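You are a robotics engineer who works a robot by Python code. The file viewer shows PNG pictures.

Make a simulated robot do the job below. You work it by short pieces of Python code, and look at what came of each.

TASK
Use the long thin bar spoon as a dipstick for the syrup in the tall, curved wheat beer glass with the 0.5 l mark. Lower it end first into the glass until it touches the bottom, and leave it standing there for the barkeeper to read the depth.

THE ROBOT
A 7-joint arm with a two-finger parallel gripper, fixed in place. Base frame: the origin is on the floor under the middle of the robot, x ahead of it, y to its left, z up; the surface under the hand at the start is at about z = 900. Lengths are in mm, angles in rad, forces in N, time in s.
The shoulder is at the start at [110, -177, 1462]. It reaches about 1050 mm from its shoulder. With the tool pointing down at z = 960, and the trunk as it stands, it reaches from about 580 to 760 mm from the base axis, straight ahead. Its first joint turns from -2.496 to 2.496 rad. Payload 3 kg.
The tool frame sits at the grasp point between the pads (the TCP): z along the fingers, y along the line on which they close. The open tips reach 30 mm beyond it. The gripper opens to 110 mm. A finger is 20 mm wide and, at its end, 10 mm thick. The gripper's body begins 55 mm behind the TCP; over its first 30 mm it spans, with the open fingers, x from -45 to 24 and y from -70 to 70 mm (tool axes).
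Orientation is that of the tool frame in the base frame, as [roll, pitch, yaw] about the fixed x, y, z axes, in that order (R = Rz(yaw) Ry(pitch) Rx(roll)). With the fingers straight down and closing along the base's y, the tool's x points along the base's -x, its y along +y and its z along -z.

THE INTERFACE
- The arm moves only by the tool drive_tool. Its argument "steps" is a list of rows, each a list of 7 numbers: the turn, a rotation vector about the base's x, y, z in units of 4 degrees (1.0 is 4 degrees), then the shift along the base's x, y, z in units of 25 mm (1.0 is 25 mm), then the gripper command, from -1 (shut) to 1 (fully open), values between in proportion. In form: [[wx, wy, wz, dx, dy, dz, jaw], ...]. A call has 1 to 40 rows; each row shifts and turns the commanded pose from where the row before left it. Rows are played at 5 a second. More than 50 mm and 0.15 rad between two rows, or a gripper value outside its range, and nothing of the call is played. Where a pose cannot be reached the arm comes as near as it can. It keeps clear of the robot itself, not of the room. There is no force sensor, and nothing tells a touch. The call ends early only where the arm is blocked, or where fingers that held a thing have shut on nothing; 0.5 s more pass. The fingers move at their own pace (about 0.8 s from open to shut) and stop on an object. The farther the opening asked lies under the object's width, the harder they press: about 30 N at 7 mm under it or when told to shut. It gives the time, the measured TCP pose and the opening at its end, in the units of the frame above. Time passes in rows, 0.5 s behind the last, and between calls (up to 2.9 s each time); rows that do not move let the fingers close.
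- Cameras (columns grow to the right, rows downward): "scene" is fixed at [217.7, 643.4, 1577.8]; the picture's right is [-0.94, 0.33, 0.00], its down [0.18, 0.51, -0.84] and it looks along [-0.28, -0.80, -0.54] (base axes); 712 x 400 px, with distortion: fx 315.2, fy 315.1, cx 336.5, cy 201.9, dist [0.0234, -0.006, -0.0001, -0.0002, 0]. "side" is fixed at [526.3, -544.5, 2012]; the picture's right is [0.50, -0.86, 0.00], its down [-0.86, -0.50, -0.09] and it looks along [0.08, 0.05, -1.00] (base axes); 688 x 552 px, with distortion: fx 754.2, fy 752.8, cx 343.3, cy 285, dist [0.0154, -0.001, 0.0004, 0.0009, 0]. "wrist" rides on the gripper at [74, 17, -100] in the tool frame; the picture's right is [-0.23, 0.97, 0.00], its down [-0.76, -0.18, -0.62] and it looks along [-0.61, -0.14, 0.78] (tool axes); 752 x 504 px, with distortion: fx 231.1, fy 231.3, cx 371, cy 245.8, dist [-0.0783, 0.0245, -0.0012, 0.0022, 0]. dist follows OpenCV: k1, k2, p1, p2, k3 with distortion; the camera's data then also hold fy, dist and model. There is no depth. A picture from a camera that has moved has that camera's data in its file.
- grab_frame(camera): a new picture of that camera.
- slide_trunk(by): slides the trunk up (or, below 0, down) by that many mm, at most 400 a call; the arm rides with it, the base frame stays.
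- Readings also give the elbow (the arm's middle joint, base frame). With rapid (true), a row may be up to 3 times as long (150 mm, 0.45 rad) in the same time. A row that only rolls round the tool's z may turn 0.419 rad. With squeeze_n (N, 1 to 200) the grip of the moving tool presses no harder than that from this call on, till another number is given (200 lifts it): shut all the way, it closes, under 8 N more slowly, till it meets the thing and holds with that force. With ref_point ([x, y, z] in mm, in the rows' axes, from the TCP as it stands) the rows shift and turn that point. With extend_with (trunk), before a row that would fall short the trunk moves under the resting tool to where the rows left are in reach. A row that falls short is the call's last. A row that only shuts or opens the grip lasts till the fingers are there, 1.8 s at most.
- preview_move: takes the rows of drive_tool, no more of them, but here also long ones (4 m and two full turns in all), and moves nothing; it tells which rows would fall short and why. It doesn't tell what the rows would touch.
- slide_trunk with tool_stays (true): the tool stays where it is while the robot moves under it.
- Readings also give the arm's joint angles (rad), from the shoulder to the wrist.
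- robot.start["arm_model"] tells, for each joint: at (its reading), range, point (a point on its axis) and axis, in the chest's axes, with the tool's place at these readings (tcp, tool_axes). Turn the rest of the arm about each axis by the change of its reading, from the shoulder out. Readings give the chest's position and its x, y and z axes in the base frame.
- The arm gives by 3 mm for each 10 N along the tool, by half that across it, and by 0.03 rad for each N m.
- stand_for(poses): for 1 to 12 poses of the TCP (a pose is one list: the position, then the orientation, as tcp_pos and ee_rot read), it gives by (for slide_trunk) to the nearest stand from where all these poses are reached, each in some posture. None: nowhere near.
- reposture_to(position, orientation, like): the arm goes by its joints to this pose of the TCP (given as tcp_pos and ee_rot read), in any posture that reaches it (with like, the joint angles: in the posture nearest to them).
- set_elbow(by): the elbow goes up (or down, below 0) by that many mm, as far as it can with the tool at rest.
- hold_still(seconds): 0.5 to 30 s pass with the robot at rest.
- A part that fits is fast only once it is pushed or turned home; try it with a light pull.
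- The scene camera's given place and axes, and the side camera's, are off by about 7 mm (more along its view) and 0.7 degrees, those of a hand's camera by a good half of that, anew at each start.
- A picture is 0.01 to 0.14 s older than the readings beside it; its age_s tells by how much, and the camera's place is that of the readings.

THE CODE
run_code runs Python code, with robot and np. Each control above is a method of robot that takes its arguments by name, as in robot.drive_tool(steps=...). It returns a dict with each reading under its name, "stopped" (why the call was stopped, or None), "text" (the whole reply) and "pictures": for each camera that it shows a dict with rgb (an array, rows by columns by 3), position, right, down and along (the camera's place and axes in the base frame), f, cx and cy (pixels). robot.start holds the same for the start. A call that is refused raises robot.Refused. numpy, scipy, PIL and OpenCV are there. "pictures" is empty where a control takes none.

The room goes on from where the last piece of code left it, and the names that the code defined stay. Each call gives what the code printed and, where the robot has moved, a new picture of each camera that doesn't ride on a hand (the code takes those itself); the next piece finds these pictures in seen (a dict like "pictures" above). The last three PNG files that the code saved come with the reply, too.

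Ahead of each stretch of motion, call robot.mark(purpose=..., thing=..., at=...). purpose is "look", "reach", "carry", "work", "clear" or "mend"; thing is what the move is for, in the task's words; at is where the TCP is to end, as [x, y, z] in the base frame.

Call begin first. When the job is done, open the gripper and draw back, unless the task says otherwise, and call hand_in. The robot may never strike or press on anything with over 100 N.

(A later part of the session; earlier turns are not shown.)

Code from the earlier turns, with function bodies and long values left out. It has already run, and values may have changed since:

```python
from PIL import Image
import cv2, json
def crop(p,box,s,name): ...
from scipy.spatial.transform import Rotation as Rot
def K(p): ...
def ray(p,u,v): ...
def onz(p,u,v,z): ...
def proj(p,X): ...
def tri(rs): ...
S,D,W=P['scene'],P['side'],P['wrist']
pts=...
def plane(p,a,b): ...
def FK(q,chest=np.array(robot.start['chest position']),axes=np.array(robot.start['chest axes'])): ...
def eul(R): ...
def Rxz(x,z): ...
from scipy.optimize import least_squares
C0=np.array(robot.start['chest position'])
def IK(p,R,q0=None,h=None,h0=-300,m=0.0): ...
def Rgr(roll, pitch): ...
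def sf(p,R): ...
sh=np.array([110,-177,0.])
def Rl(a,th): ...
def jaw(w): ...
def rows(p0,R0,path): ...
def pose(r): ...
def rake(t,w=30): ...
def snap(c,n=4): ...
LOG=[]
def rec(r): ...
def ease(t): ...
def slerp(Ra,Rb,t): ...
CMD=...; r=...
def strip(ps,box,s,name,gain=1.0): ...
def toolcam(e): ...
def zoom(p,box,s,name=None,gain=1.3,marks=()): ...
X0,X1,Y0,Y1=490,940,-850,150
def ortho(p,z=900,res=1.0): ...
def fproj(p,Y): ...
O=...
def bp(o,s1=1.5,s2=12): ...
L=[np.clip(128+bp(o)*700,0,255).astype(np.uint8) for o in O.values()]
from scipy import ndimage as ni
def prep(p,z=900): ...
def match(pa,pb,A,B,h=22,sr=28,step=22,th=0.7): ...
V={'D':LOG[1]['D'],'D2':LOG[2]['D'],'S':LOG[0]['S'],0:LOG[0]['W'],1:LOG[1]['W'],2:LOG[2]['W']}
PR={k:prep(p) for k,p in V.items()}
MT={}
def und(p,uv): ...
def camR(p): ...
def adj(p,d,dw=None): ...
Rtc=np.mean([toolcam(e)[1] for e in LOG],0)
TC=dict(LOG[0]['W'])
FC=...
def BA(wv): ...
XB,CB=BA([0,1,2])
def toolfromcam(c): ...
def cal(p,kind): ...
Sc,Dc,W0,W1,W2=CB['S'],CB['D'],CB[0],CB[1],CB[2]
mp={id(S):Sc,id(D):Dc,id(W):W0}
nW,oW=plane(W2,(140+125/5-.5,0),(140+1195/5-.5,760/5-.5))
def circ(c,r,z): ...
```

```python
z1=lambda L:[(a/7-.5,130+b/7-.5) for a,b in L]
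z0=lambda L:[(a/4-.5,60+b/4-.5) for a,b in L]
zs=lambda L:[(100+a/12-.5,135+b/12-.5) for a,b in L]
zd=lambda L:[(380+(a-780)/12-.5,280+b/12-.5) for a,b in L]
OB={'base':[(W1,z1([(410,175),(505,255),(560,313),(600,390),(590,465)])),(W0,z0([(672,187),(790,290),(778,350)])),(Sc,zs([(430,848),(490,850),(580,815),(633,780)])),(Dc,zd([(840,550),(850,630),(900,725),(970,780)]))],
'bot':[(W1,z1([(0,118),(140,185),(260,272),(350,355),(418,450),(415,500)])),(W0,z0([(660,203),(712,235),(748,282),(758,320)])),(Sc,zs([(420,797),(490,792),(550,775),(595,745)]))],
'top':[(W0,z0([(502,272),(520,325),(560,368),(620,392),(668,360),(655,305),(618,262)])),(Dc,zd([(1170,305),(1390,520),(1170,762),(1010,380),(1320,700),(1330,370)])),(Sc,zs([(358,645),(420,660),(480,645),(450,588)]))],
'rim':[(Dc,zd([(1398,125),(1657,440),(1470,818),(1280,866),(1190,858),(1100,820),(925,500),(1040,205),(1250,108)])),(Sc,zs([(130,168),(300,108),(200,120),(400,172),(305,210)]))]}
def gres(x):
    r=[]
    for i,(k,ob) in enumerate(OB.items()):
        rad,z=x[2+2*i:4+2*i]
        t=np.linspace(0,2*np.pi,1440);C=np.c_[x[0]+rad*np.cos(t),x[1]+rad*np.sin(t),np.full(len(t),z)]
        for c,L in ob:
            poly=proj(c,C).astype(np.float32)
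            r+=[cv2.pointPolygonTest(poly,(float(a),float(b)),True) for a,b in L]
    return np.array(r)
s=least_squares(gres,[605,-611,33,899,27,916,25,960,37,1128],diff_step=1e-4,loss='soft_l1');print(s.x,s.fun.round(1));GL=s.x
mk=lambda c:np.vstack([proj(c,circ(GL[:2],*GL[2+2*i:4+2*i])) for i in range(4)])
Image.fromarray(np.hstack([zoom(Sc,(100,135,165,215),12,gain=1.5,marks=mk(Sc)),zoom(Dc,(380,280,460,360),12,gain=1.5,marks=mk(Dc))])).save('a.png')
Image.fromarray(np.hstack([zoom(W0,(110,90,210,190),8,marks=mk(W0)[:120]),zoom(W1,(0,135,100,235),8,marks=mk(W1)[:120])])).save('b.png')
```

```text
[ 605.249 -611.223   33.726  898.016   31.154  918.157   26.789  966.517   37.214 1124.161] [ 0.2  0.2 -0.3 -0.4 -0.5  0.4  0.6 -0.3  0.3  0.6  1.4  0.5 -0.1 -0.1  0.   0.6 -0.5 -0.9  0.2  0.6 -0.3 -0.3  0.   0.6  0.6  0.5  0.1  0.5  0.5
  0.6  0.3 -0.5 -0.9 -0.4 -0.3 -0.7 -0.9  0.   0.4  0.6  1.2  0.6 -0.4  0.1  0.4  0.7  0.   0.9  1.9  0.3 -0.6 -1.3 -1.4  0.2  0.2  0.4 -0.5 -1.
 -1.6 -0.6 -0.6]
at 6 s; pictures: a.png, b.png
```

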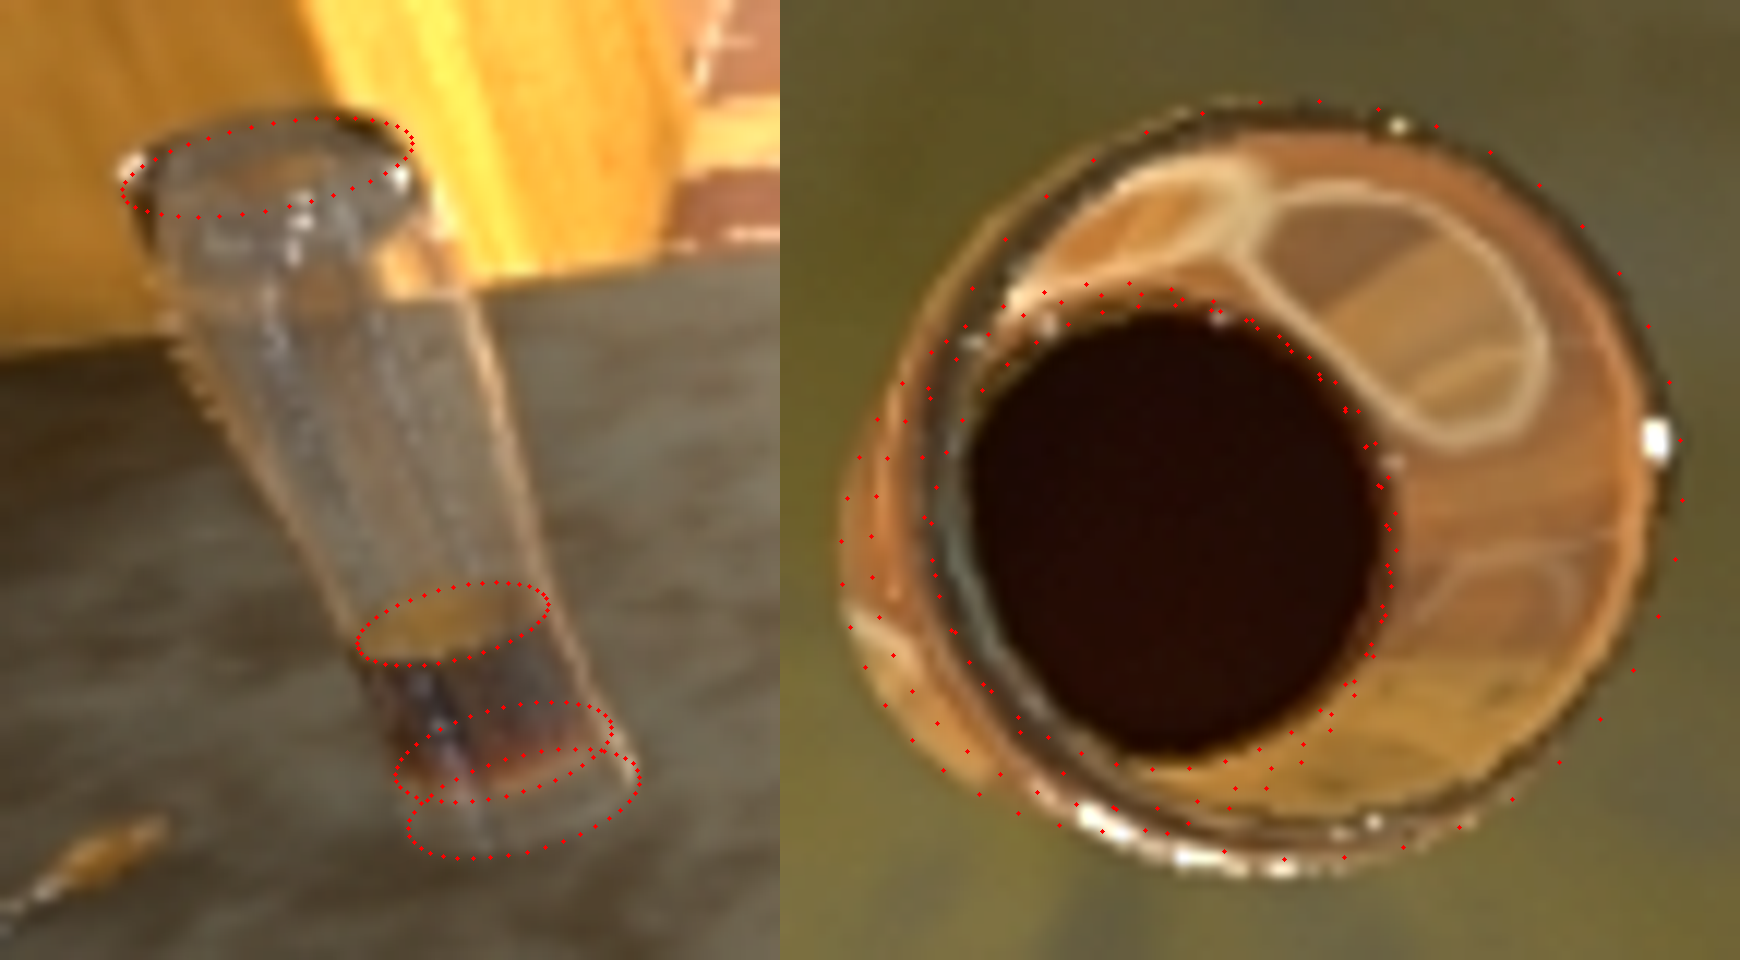

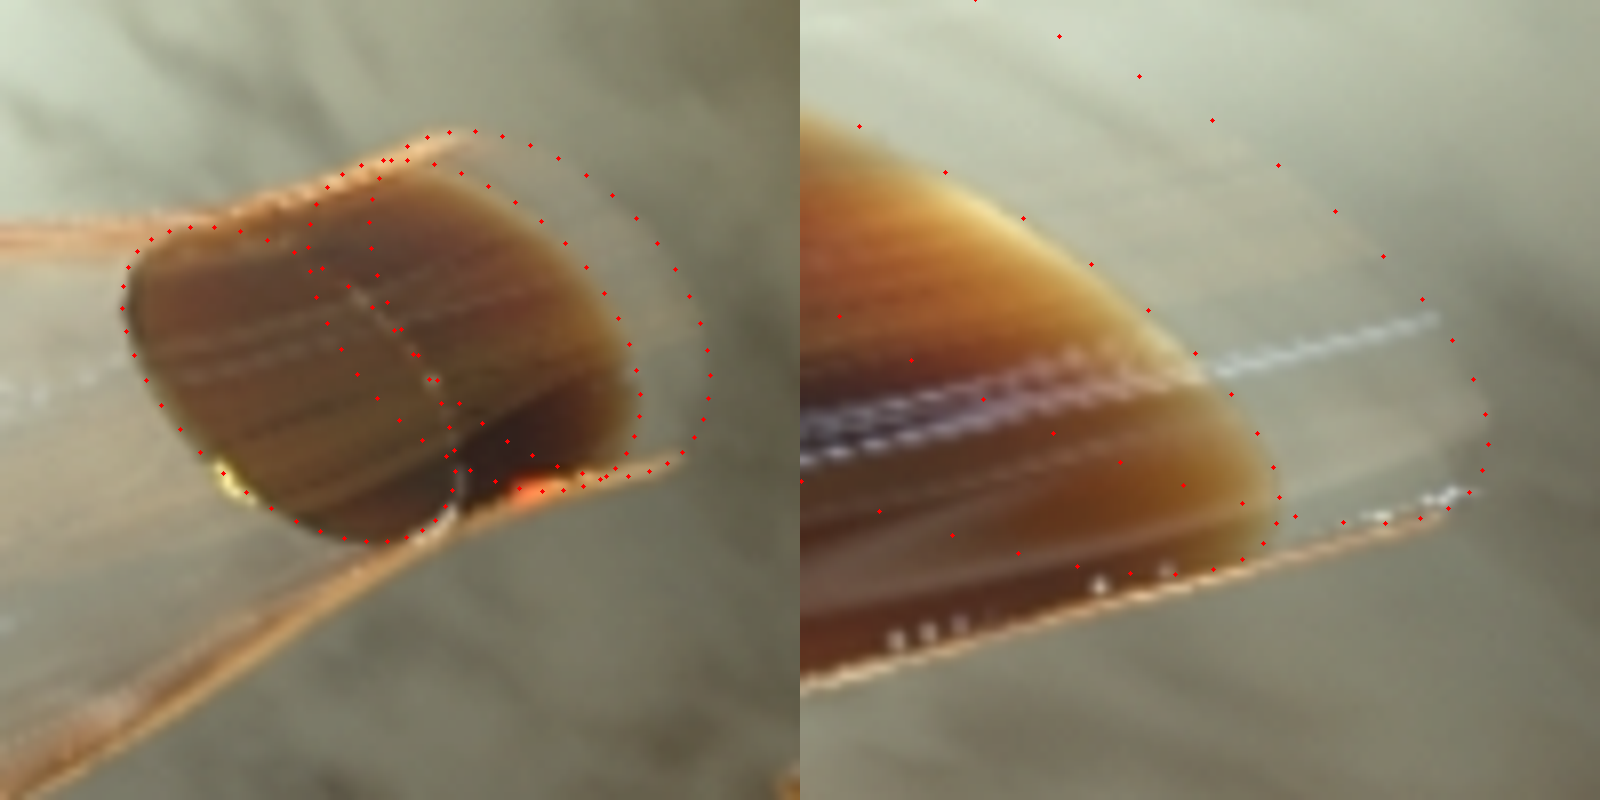

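```python
E=np.array([856,-391,0.]);k=np.array([0.717,0.697,0]);k/=np.linalg.norm(k)
ZT=899.5
c0=E-55*k;c0[2]=ZT
Ra=Rl(22,22);pa=c0-Ra@np.array([10,-5,30])
p0,R0=CMD
N=5;path=[]
for i in range(1,N+1):
    t=ease(i/N);th=ease(min(1,i/(N-1.3)))
    p=p0+(pa-p0)*th;p[2]=p0[2]+(pa[2]-p0[2])*t**1.3
    path.append((p,slerp(R0,Ra,th),30))
    print(p+path[-1][1]@np.array([10,-15,30]))
def go(path,**kw):
    global r,CMD
    st=rows(*CMD,path);pv=robot.preview_move(steps=st)
    if pv['text']!='every row is in reach': print('NOT MOVED',pv['text']);return None
    r=robot.drive_tool(steps=st,**kw);print(r['text']);CMD=(np.array(path[-1][0]),path[-1][1]);print('cmd',CMD[0],eul(CMD[1]))
    return rec(r)
robot.mark(purpose='reach',thing='bar spoon',at=[float(a) for a in pa])
e=go(path)
zoom(e['W'],(220,80,520,270),4.5,'b.png')
```

```text
[ 847.556 -434.066  924.488]
[ 834.91  -436.138  918.925]
[ 823.429 -438.074  910.673]
[ 820.309 -438.609  902.933]
[ 820.309 -438.609  899.5  ]
time: 7.4
tcp_pos: [811.5, -425.2, 932.1]
ee_rot: [3.141, 0.384, -2.76]
opening: 29.8
joint angles: [0.855, 0.555, -0.281, 0.045, 0.281, -0.508, -0.639]
elbow: [514.7, -403.4, 1142.3]
joints allow a turn about the tool's z of: [3.665, -2.269]
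trunk travel left (down, up): [-569.0, 321.0]
chest position: [2.3, -3.3, 1176.2]
chest axes: [[1.0, 0.0001, -0.0021], [-0.0001, 1.0, 0.0025], [0.0021, -0.0025, 1.0]]
cmd [ 812.867 -425.438  931.062] [-3.142  0.384 -2.758]
at 7 s; pictures: scene, side, b.png
```

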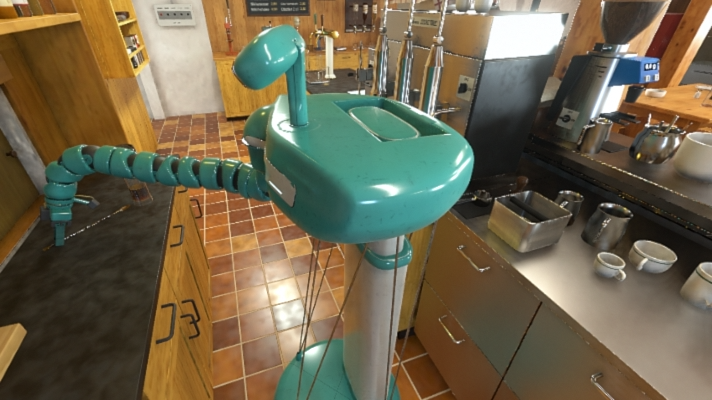

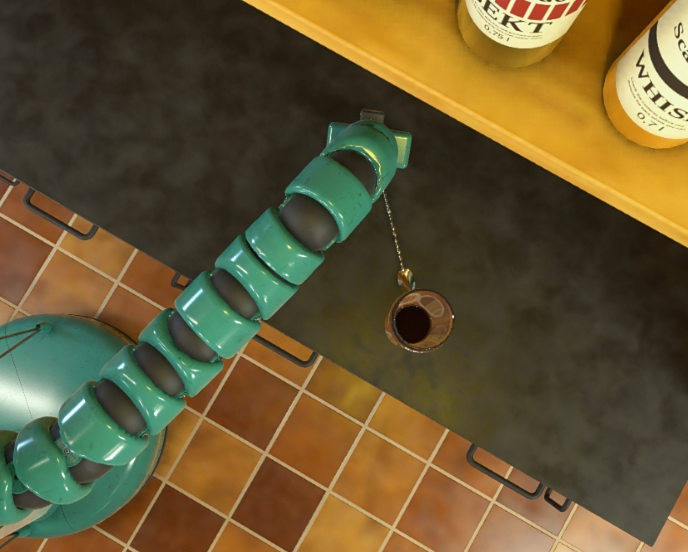

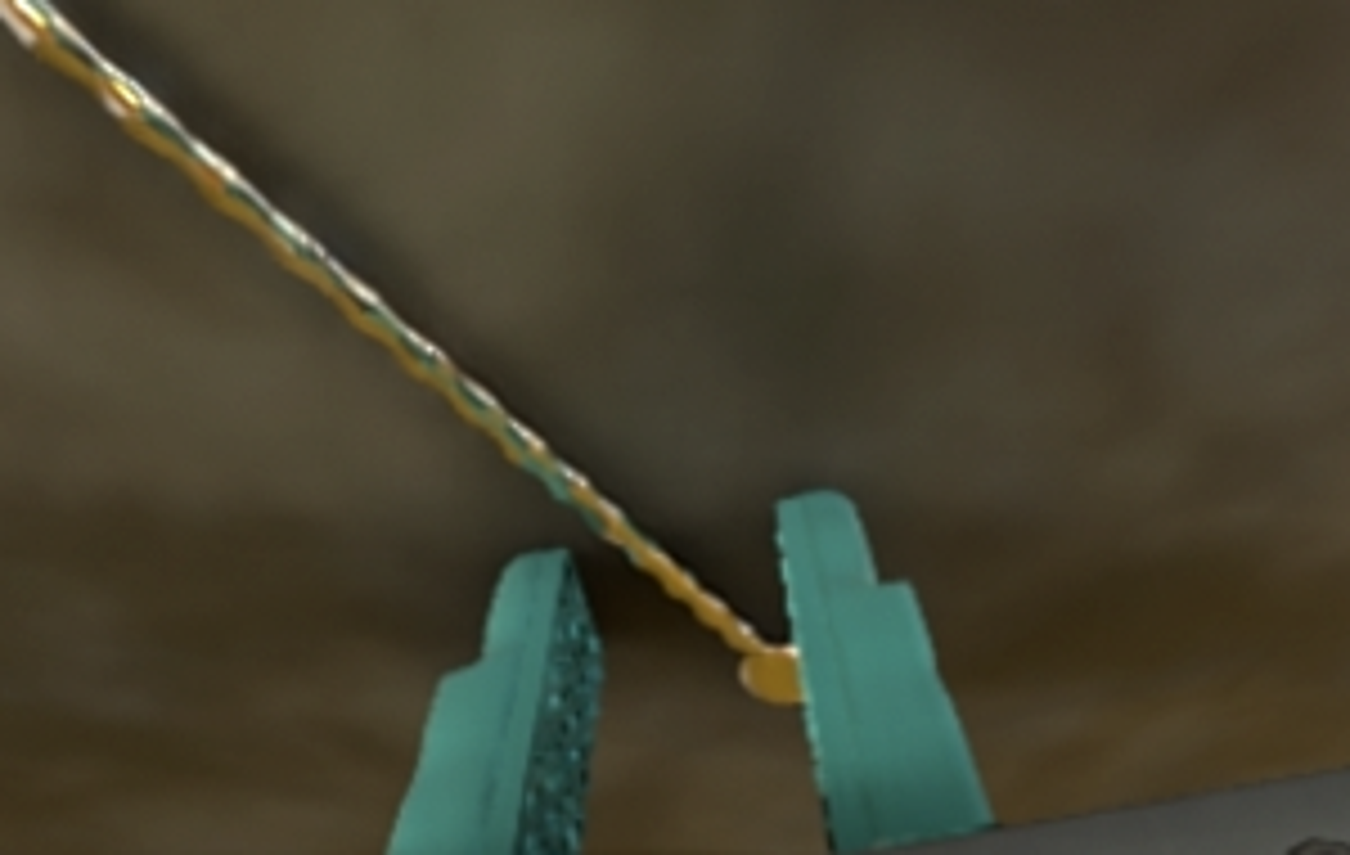

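```python
def addview(i,refs=('D',0)):
    V[i]=LOG[i]['W'];PR[i]=prep(V[i])
    for b in refs:
        MT[i,b]=match(V[i],V[b],PR[i],PR[b],step=16);print(i,b,len(MT[i,b]))
addview(3,('D',0,2))
XB,CB=BA([0,1,2,3])
for k_ in [2,3]:
    p,R=toolfromcam(CB[k_]);print(p,eul(R),'corner',p+R@np.array([XB[19],-15,XB[20]]))
    p,R=toolfromcam(cal(V[k_],'W'));print('   raw',p,eul(R))
W2,W3=CB[2],CB[3]
print(tri([ray(W2,140+1217/5-.5,790/5-.5),ray(W3,220+752/4.5-.5,80+657/4.5-.5)]))
for z in [899,901,903]:
  print(z,[onz(W3,220+a/4.5-.5,80+b/4.5-.5,z) for a,b in [(20,5),(420,355),(740,635)]])
```

```text
3 D 44
3 0 41
3 2 50
wrist
[-0.468  3.564 -6.129  0.002  0.001  0.001]
side
[ 7.433  2.986  0.292 -0.002 -0.004  0.001]
scene
[-3.956  1.654 -5.021 -0.006 -0.005 -0.   ]
z,hw,tip
[898.628   9.33   30.104]
[0.709 0.173 0.385]
[[ 0.082  0.742 -0.293  0.001 -0.     0.001]
 [ 0.098 -0.617  0.109 -0.001  0.     0.   ]
 [-0.86  -0.752  0.488  0.001  0.    -0.001]
 [ 0.614  0.671 -0.291 -0.     0.     0.001]]
0 D 0.19; 1 D 0.25; 2 D 0.32; 0 D2 0.17; 1 D2 0.26; 1 0 0.19; 2 0 0.41; S D 0.24; S 0 0.21; 3 D 0.36; 3 0 0.4; 3 2 0.21; [-0.427 -0.029 -0.68  -0.658  0.438  0.488  0.24  -0.254  0.348 -0.849  1.36   0.666 -1.303  0.51 ]
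[ 842.784 -419.797  957.015] [-3.137  0.542 -2.934] corner [ 853.229 -433.056  926.464]
   raw [ 843.645 -418.989  956.536] [-3.137  0.542 -2.933]
[ 811.872 -425.619  931.641] [-3.141  0.384 -2.761] corner [ 819.887 -438.583  900.241]
   raw [ 811.289 -426.355  931.955] [-3.141  0.384 -2.762]
(array([ 842.095, -406.258,  902.966]), [0.2, 0.2])
899 [array([ 753.409, -492.344,  899.   ]), array([ 788.409, -459.005,  899.   ]), array([ 841.566, -408.108,  899.   ])]
901 [array([ 752.457, -491.545,  901.   ]), array([ 786.782, -458.849,  901.   ]), array([ 838.916, -408.933,  901.   ])]
903 [array([ 751.505, -490.747,  903.   ]), array([ 785.156, -458.693,  903.   ]), array([ 836.265, -409.757,  903.   ])]
at 7 s; pictures: none, as the robot has not moved
```

```python
m0=CMD[0]+CMD[1]@np.array([10,0,30]);m1=np.array([759,-379,898.9])
N=10;path=[]
for i in range(1,N+1):
    t=ease(i/N)
    R=Rl(22+(64-22)*t**1.25,22*(1-t));m=m0+(m1-m0)*t;m[2]=m1[2]
    p=m-R@np.array([10,0,30]);path.append((p,R,30-14*t))
    print(np.linalg.norm((p-195*R[:,2]-sh)[:2]).round(),end=' ')
print(max(np.linalg.norm(s[:3])*np.radians(4) for s in rows(*CMD,path)))
robot.mark(purpose='work',thing='bar spoon',at=[float(a) for a in path[-1][0]])
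e=go(path)
zoom(e['W'],(220,0,520,270),4,'b.png')
```

```text
693.0 693.0 695.0 696.0 696.0 695.0 691.0 687.0 683.0 681.0 0.13093661448119973
time: 10.0
tcp_pos: [762.6, -369.9, 930.3]
ee_rot: [3.14, 0.001, -2.022]
opening: 16.9
joint angles: [0.712, 0.599, -0.286, 0.007, 0.124, -0.597, -1.243]
elbow: [546.0, -338.9, 1177.4]
joints allow a turn about the tool's z of: [4.189, -1.745]
trunk travel left (down, up): [-569.0, 321.0]
chest position: [2.3, -2.9, 1176.2]
chest axes: [[1.0, 0.0, -0.0021], [0.0, 1.0, 0.0022], [0.0021, -0.0022, 1.0]]
cmd [ 763.384 -370.012  928.9  ] [-3.142  0.    -2.025]
at 10 s; pictures: scene, side, b.png
```

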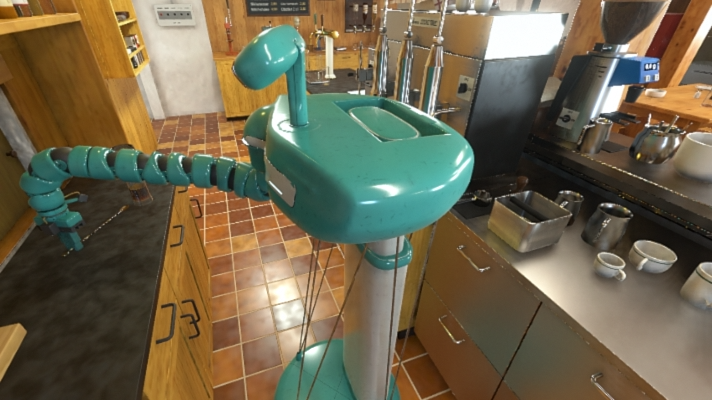

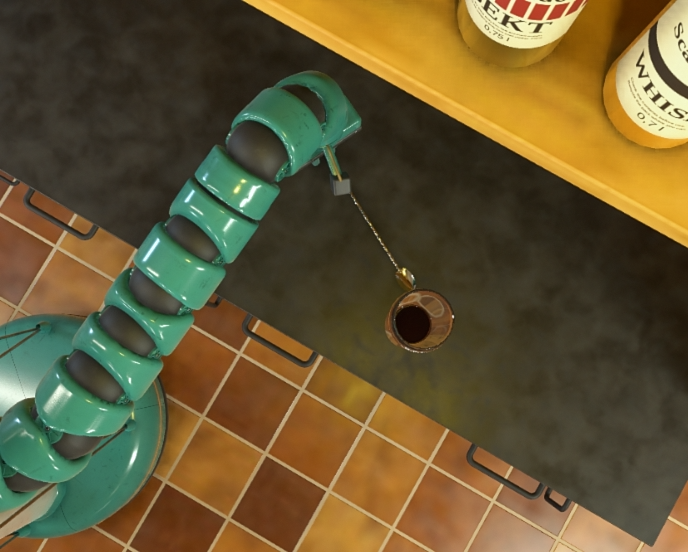

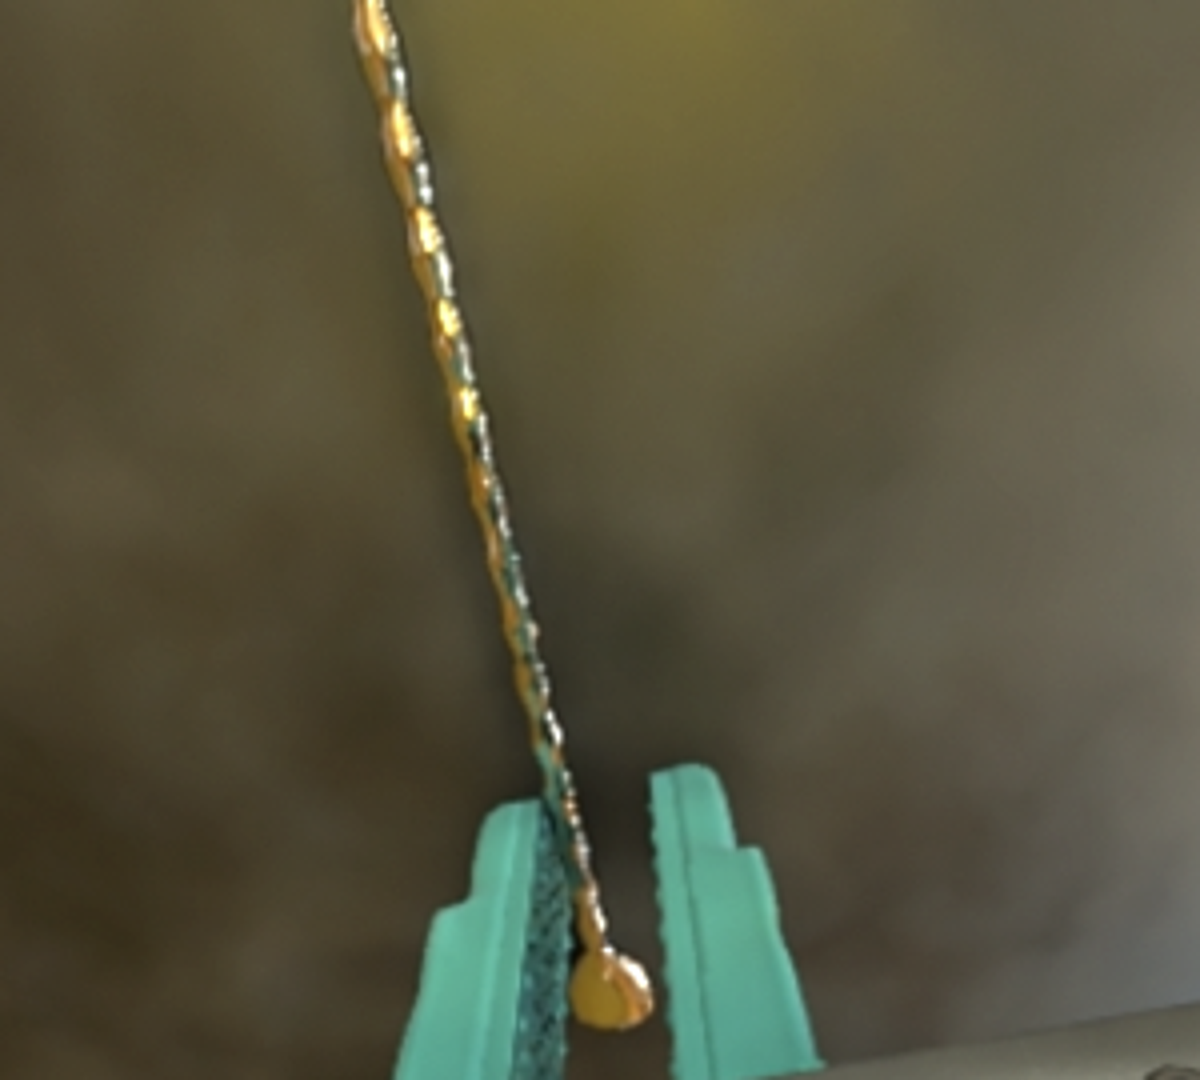

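```python
addview(4,('D',0,1))
XB,CB=BA([0,1,2,3,4])
p,R=toolfromcam(CB[4]);print(p,eul(R),'corner',p+R@np.array([XB[19],-8,XB[20]]))
print('raw',toolfromcam(cal(V[4],'W'))[0])
W4=CB[4]
for z in [902.5,905]:
  print(z,[R.T@(onz(W4,220+a/4-.5,b/4-.5,z)-p) for a,b in [(372,10),(465,400),(555,780),(597,945),(617,1030)]])
print('bowl',R.T@(onz(CB['D'],406,279,904)-p))
zoom(LOG[4]['D'],(320,160,470,360),5,'a.png')
```

```text
4 D 20
4 0 28
4 1 6
wrist
[-0.422  3.588 -6.4    0.002  0.001  0.001]
side
[ 7.148  3.151  0.377 -0.002 -0.004  0.002]
scene
[-4.049  1.765 -5.269 -0.006 -0.004  0.   ]
z,hw,tip
[898.729   9.352  30.08 ]
[0.667 0.173 0.383]
[[ 0.003  0.83  -0.454  0.001 -0.     0.001]
 [-0.016 -0.523 -0.024 -0.     0.    -0.   ]
 [-0.951 -0.673  0.459  0.001  0.    -0.001]
 [ 0.502  0.797 -0.348 -0.     0.     0.001]
 [ 0.396 -0.391  0.38  -0.001 -0.001  0.   ]]
0 D 0.19; 1 D 0.26; 2 D 0.31; 0 D2 0.17; 1 D2 0.25; 1 0 0.2; 2 0 0.41; S D 0.24; S 0 0.21; 3 D 0.37; 3 0 0.39; 3 2 0.21; 4 D 0.26; 4 0 0.22; 4 1 0.47; [-0.281 -0.024 -0.529 -0.639  0.321  0.536  0.139 -0.188  0.4   -0.827  1.421  0.702 -1.323  0.544]
[ 763.382 -370.815  930.29 ] [-3.14  -0.    -2.024] corner [ 766.515 -382.754  900.225]
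raw [ 762.857 -370.338  929.9  ]
902.5 [array([103.349,  -1.907,  27.817]), array([66.786, -3.356, 27.811]), array([13.112, -5.744, 27.802]), array([-19.879,  -6.746,  27.796]), array([-40.511,  -7.695,  27.793])]
905 [array([102.824,  -1.564,  25.316]), array([66.939, -2.986, 25.31 ]), array([14.258, -5.329, 25.302]), array([-18.122,  -6.313,  25.296]), array([-38.372,  -7.244,  25.293])]
bowl [227.21    0.874  26.341]
at 10 s; pictures: a.png
```

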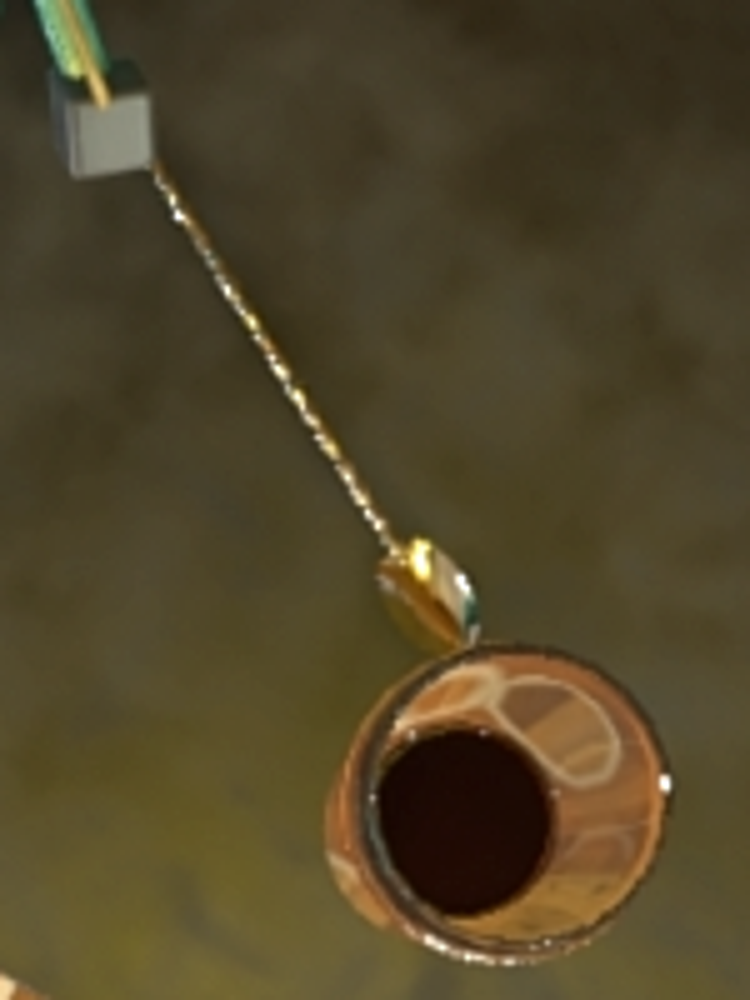

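```python
pg=CMD[0]+[0,0,-1.4];Rg=CMD[1]
robot.mark(purpose='reach',thing='bar spoon',at=[float(a) for a in pg])
e=go([(pg,Rg,16),(pg,Rg,0)])
print('raw',toolfromcam(cal(e['W'],'W'))[0])
zoom(e['W'],(220,0,520,270),4,'b.png')
```

```text
time: 10.7
tcp_pos: [762.8, -369.6, 930.3]
ee_rot: [3.14, 0.0, -2.02]
opening: 3.0
joint angles: [0.702, 0.599, -0.279, 0.007, 0.12, -0.595, -1.248]
elbow: [543.5, -341.7, 1181.2]
joints allow a turn about the tool's z of: [4.189, -1.745]
trunk travel left (down, up): [-569.0, 321.0]
chest position: [1.3, -1.5, 1175.0]
chest axes: [[1.0, 0.0, -0.0015], [0.0, 1.0, 0.0018], [0.0015, -0.0018, 1.0]]
cmd [ 763.384 -370.012  927.5  ] [-3.142  0.    -2.025]
raw [ 763.025 -370.038  929.837]
at 11 s; pictures: scene, side, b.png
```

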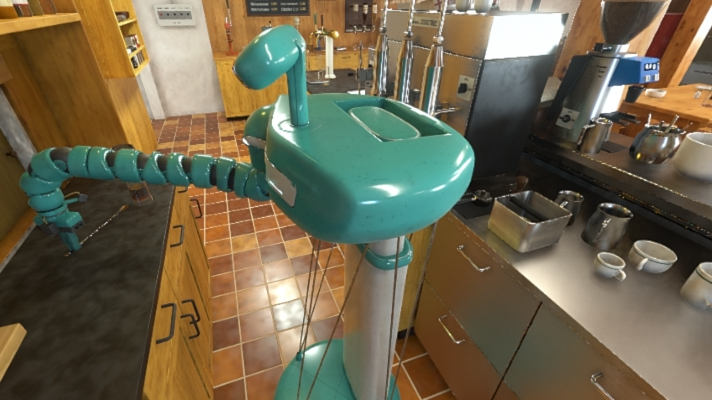

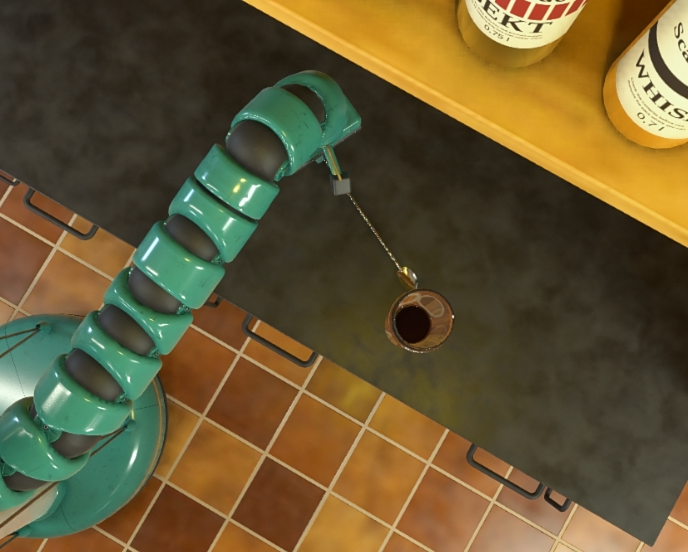

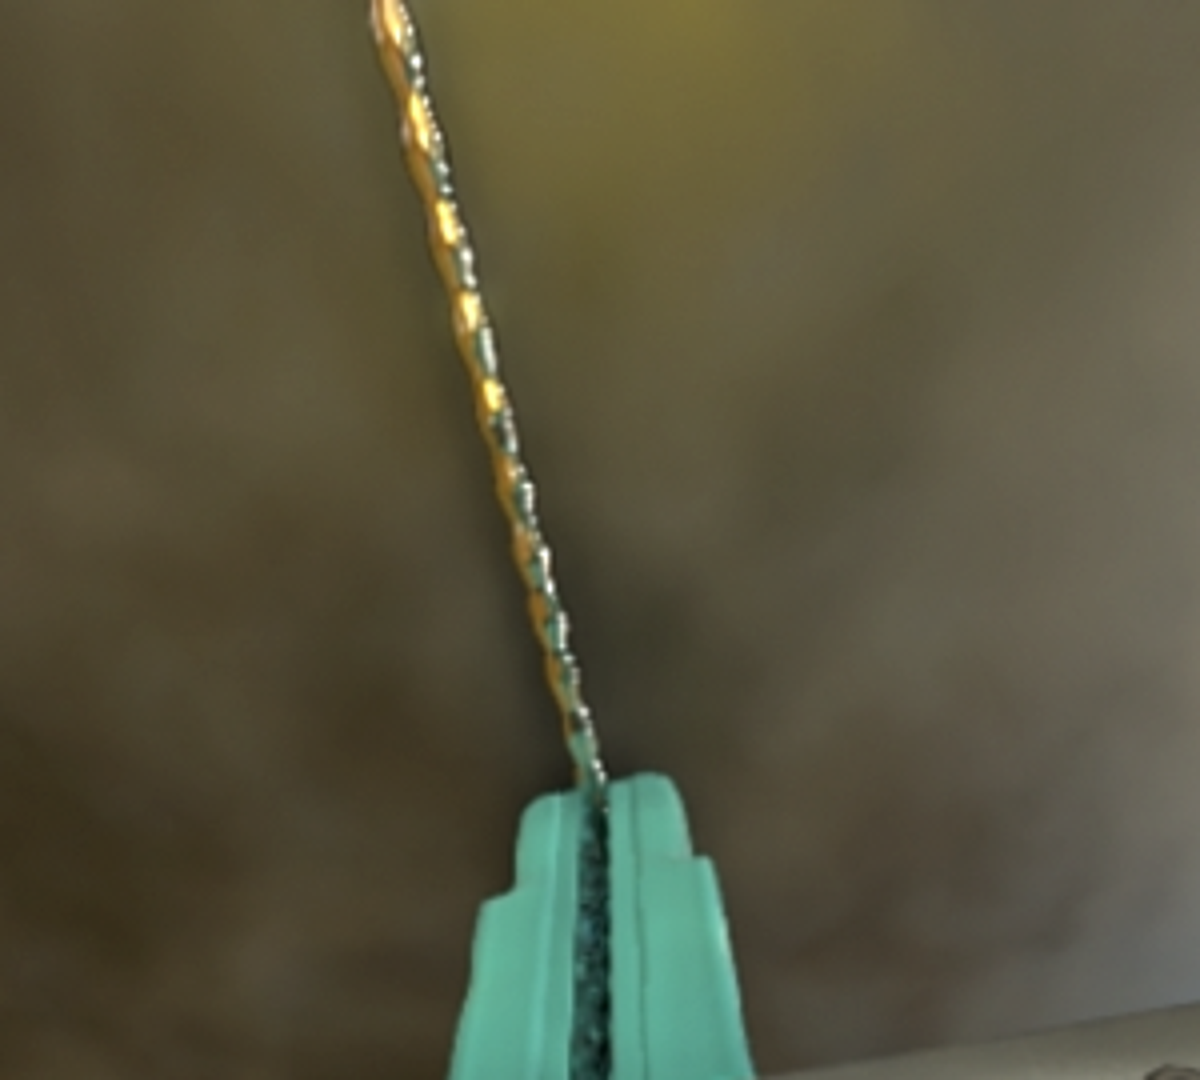

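```python
from scipy.interpolate import PchipInterpolator as PC
G=GL[:2].copy();ZB=919.0;ZR=1127.
GP=np.array([0,0,27.]);TIP=np.array([250,0,25.])
def carry(phi):
    kn=np.array([[763.4,-370,900.5,64,0],[767,-361,940,64,3],[762,-355,1020,60,17],[725,-365,1160,45,48],[665,-415,1310,22,76],[620,-510,1398,phi+5,88],[G[0],G[1],1405,phi,90]])
    d=np.r_[0,np.cumsum(np.linalg.norm(np.diff(kn[:,:3],axis=0),axis=1))]
    f=PC(d,kn)
    def at(s):
        k=f(s);R=Rl(k[3],k[4]);return k[:3]-R@GP,R,0
    return at,d
for phi in [-15,0,10]:
    at,d=carry(phi)
    path=[at(s) for s in np.linspace(0,d[-1],21)[1:]]
    Rf=Rl(phi,82);path+=[(np.r_[G,z]-Rl(phi,th)@TIP,Rl(phi,th),0) for z,th in [(1080,88),(1000,85),(ZB,82)]]
    print(phi,robot.preview_move(steps=rows(*CMD,path))['text'])
    q=np.array(r['joint angles'])
    for p,R,w in path[1::2]+path[-1:]:
        x,er=IK(p,R,q,h=-200);q=x[:7];J=FK(q,C0+[0,0,-200])[2];tp=p+R@TIP
        print('  ',q,round(er,1),'elbow',J[3].round(),'wrist',J[5].round(),'tip',tp.round(),np.linalg.norm(tp[:2]-G).round())
```

```text
-15 every row is in reach
   [ 0.583  0.584 -0.142  0.056  0.178 -0.648 -1.342] 0.1 elbow [ 547. -334. 1211.] wrist [ 755. -381. 1187.] tip [ 655. -580.  940.] 58.0
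   [ 0.56   0.631 -0.046  0.018  0.397 -0.638 -1.358] 0.0 elbow [ 517. -360. 1262.] wrist [ 722. -419. 1243.] tip [ 639. -557.  951.] 63.0
   [ 1.092  0.646 -0.309  0.062  0.851 -0.622 -1.041] 0.0 elbow [ 455. -438. 1261.] wrist [ 668. -459. 1282.] tip [ 618. -523.  959.] 89.0
   [ 1.385  0.645 -0.419  0.122  1.115 -0.584 -0.773] 0.0 elbow [ 400. -486. 1247.] wrist [ 605. -483. 1310.] tip [ 605. -482.  977.] 129.0
   [ 1.584  0.646 -0.478  0.177  1.247 -0.533 -0.541] 0.0 elbow [ 353. -515. 1239.] wrist [ 544. -495. 1334.] tip [ 603. -452. 1009.] 159.0
   [ 1.727  0.646 -0.511  0.242  1.244 -0.485 -0.274] 0.0 elbow [ 313. -534. 1234.] wrist [ 487. -499. 1354.] tip [ 606. -438. 1049.] 173.0
   [ 1.802  0.646 -0.531  0.334  1.015 -0.482  0.126] 0.0 elbow [ 293. -542. 1231.] wrist [ 439. -485. 1377.] tip [ 608. -445. 1094.] 167.0
   [ 1.789  0.646 -0.543  0.417  0.632 -0.554  0.42 ] 0.0 elbow [ 302. -535. 1229.] wrist [ 407. -464. 1402.] tip [ 610. -482. 1138.] 129.0
   [ 1.824  0.644 -0.536  0.409  0.538 -0.544  0.396] 0.0 elbow [ 286. -545. 1229.] wrist [ 397. -493. 1406.] tip [ 607. -540. 1152.] 72.0
   [ 1.85   0.646 -0.477  0.356  0.638 -0.483  0.28 ] 0.0 elbow [ 255. -567. 1239.] wrist [ 391. -554. 1405.] tip [ 603. -611. 1155.] 2.0
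   [ 1.361  0.432 -0.307  0.529  0.534 -0.67   0.022] 0.0 elbow [ 380. -556. 1056.] wrist [ 415. -560. 1268.] tip [ 605. -611. 1000.] 0.0
   [ 1.283  0.366 -0.267  0.55   0.534 -0.671 -0.096] 0.0 elbow [ 391. -532.  988.] wrist [ 428. -564. 1197.] tip [ 605. -611.  919.] 0.0
0 every row is in reach
   [ 0.583  0.584 -0.142  0.056  0.178 -0.648 -1.342] 0.1 elbow [ 547. -334. 1211.] wrist [ 755. -381. 1187.] tip [ 655. -580.  940.] 58.0
   [ 0.56   0.631 -0.046  0.018  0.397 -0.638 -1.358] 0.0 elbow [ 517. -360. 1262.] wrist [ 722. -419. 1243.] tip [ 639. -557.  951.] 63.0
   [ 1.092  0.646 -0.309  0.062  0.851 -0.622 -1.041] 0.0 elbow [ 455. -438. 1261.] wrist [ 668. -459. 1282.] tip [ 618. -523.  959.] 89.0
   [ 1.386  0.645 -0.419  0.121  1.115 -0.584 -0.773] 0.0 elbow [ 400. -486. 1247.] wrist [ 605. -483. 1310.] tip [ 605. -482.  977.] 129.0
   [ 1.592  0.646 -0.484  0.182  1.235 -0.531 -0.518] 0.0 elbow [ 352. -514. 1238.] wrist [ 543. -493. 1334.] tip [ 602. -451. 1009.] 161.0
   [ 1.734  0.646 -0.518  0.248  1.221 -0.485 -0.245] 0.0 elbow [ 313. -533. 1233.] wrist [ 486. -496. 1354.] tip [ 605. -437. 1049.] 174.0
   [ 1.736  0.627 -0.489  0.33   1.087 -0.494  0.055] 0.0 elbow [ 302. -551. 1224.] wrist [ 442. -498. 1378.] tip [ 609. -447. 1094.] 164.0
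   [ 1.77   0.646 -0.441  0.348  1.044 -0.473  0.19 ] 0.0 elbow [ 272. -565. 1244.] wrist [ 409. -514. 1402.] tip [ 610. -486. 1138.] 125.0
   [ 1.742  0.632 -0.381  0.345  1.038 -0.473  0.151] 0.0 elbow [ 258. -583. 1241.] wrist [ 392. -552. 1405.] tip [ 607. -541. 1152.] 70.0
   [ 1.67   0.623 -0.28   0.294  1.147 -0.457 -0.061] 0.0 elbow [ 243. -601. 1243.] wrist [ 383. -611. 1405.] tip [ 603. -611. 1155.] 2.0
   [ 1.458  0.452 -0.249  0.442  0.963 -0.582 -0.053] 0.0 elbow [ 319. -601. 1073.] wrist [ 408. -611. 1268.] tip [ 605. -611. 1000.] 0.0
   [ 1.377  0.386 -0.214  0.47   0.946 -0.603 -0.154] 0.0 elbow [ 336. -580. 1003.] wrist [ 422. -611. 1197.] tip [ 605. -611.  919.] 0.0
10 every row is in reach
   [ 0.583  0.584 -0.142  0.056  0.178 -0.648 -1.342] 0.1 elbow [ 547. -334. 1211.] wrist [ 755. -381. 1187.] tip [ 655. -580.  940.] 58.0
   [ 0.56   0.631 -0.046  0.018  0.397 -0.638 -1.358] 0.0 elbow [ 517. -360. 1262.] wrist [ 722. -419. 1243.] tip [ 639. -557.  951.] 63.0
   [ 1.092  0.646 -0.309  0.062  0.851 -0.622 -1.041] 0.0 elbow [ 455. -438. 1261.] wrist [ 668. -459. 1282.] tip [ 618. -523.  959.] 89.0
   [ 1.386  0.645 -0.419  0.122  1.115 -0.584 -0.773] 0.0 elbow [ 400. -486. 1247.] wrist [ 605. -482. 1310.] tip [ 605. -482.  977.] 129.0
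   [ 1.537  0.605 -0.474  0.236  1.135 -0.567 -0.385] 0.0 elbow [ 368. -519. 1210.] wrist [ 541. -490. 1334.] tip [ 600. -449. 1009.] 162.0
   [ 1.595  0.585 -0.479  0.324  1.076 -0.557 -0.08 ] 0.0 elbow [ 349. -537. 1194.] wrist [ 484. -492. 1354.] tip [ 604. -436. 1049.] 175.0
   [ 1.593  0.595 -0.406  0.352  1.142 -0.532  0.053] 0.0 elbow [ 325. -562. 1208.] wrist [ 446. -508. 1377.] tip [ 610. -449. 1094.] 162.0
   [ 1.537  0.608 -0.272  0.337  1.295 -0.503  0.031] 0.0 elbow [ 294. -588. 1229.] wrist [ 416. -546. 1402.] tip [ 611. -489. 1138.] 123.0
   [ 1.51   0.607 -0.193  0.303  1.377 -0.491 -0.104] 0.0 elbow [ 270. -603. 1233.] wrist [ 397. -592. 1406.] tip [ 607. -543. 1152.] 69.0
   [ 1.437  0.611 -0.094  0.234  1.457 -0.492 -0.367] 0.0 elbow [ 255. -609. 1241.] wrist [ 387. -650. 1405.] tip [ 603. -612. 1155.] 2.0
   [ 1.336  0.473 -0.075  0.371  1.342 -0.543 -0.237] 0.0 elbow [ 294. -620. 1090.] wrist [ 411. -646. 1268.] tip [ 605. -611. 1000.] 0.0
   [ 1.291  0.412 -0.064  0.402  1.301 -0.559 -0.3  ] 0.0 elbow [ 306. -605. 1022.] wrist [ 425. -643. 1197.] tip [ 605. -611.  919.] 0.0
at 11 s; pictures: scene, side
```

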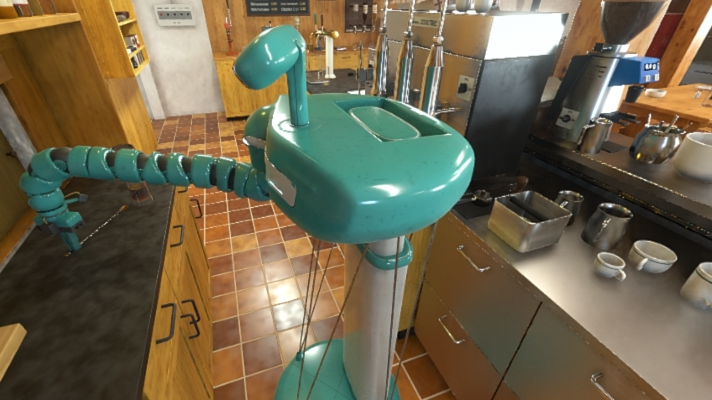

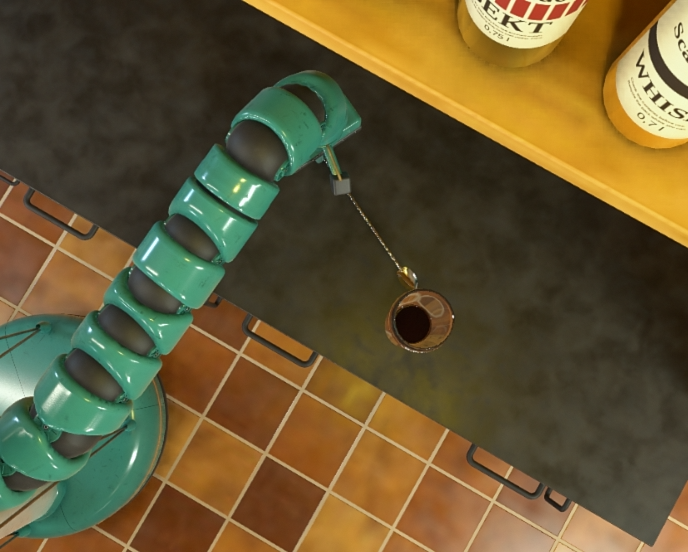

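```python
phi=10
Rtop=Rl(phi,90);ptop=np.r_[G,1405]-Rtop@GP
robot.mark(purpose='carry',thing='bar spoon',at=[float(a) for a in ptop])
g0=CMD[0]+CMD[1]@GP;g1=np.array([765,-361,940.])
path=[]
for t in [0.12,0.4,0.75,1]:
    R=Rl(64+1*t*t,3*t*t);g=g0+(g1-g0)*np.array([t*t,t*t,t]);path.append((g-R@GP,R,0))
e=go(path)
Image.fromarray(np.hstack([zoom(LOG[-2]['W'],(280,0,440,270),4),zoom(e['W'],(280,0,440,270),4)])).save('b.png')
strip([LOG[-2]['S'],e['S']],(35,170,165,270),6,'a.png',1.5)
```

```text
time: 12.0
tcp_pos: [764.6, -361.6, 967.5]
ee_rot: [3.14, 0.055, -2.006]
opening: 2.9
joint angles: [0.71, 0.597, -0.274, 0.044, 0.176, -0.635, -1.25]
elbow: [539.9, -346.4, 1191.2]
joints allow a turn about the tool's z of: [4.189, -1.745]
trunk travel left (down, up): [-569.0, 321.0]
chest position: [1.8, -2.9, 1175.8]
chest axes: [[1.0, 0.0001, -0.0023], [-0.0001, 1.0, 0.0022], [0.0023, -0.0022, 1.0]]
cmd [ 764.403 -362.281  966.963] [-3.142  0.052 -2.007]
at 12 s; pictures: scene, side, b.png, a.png
```

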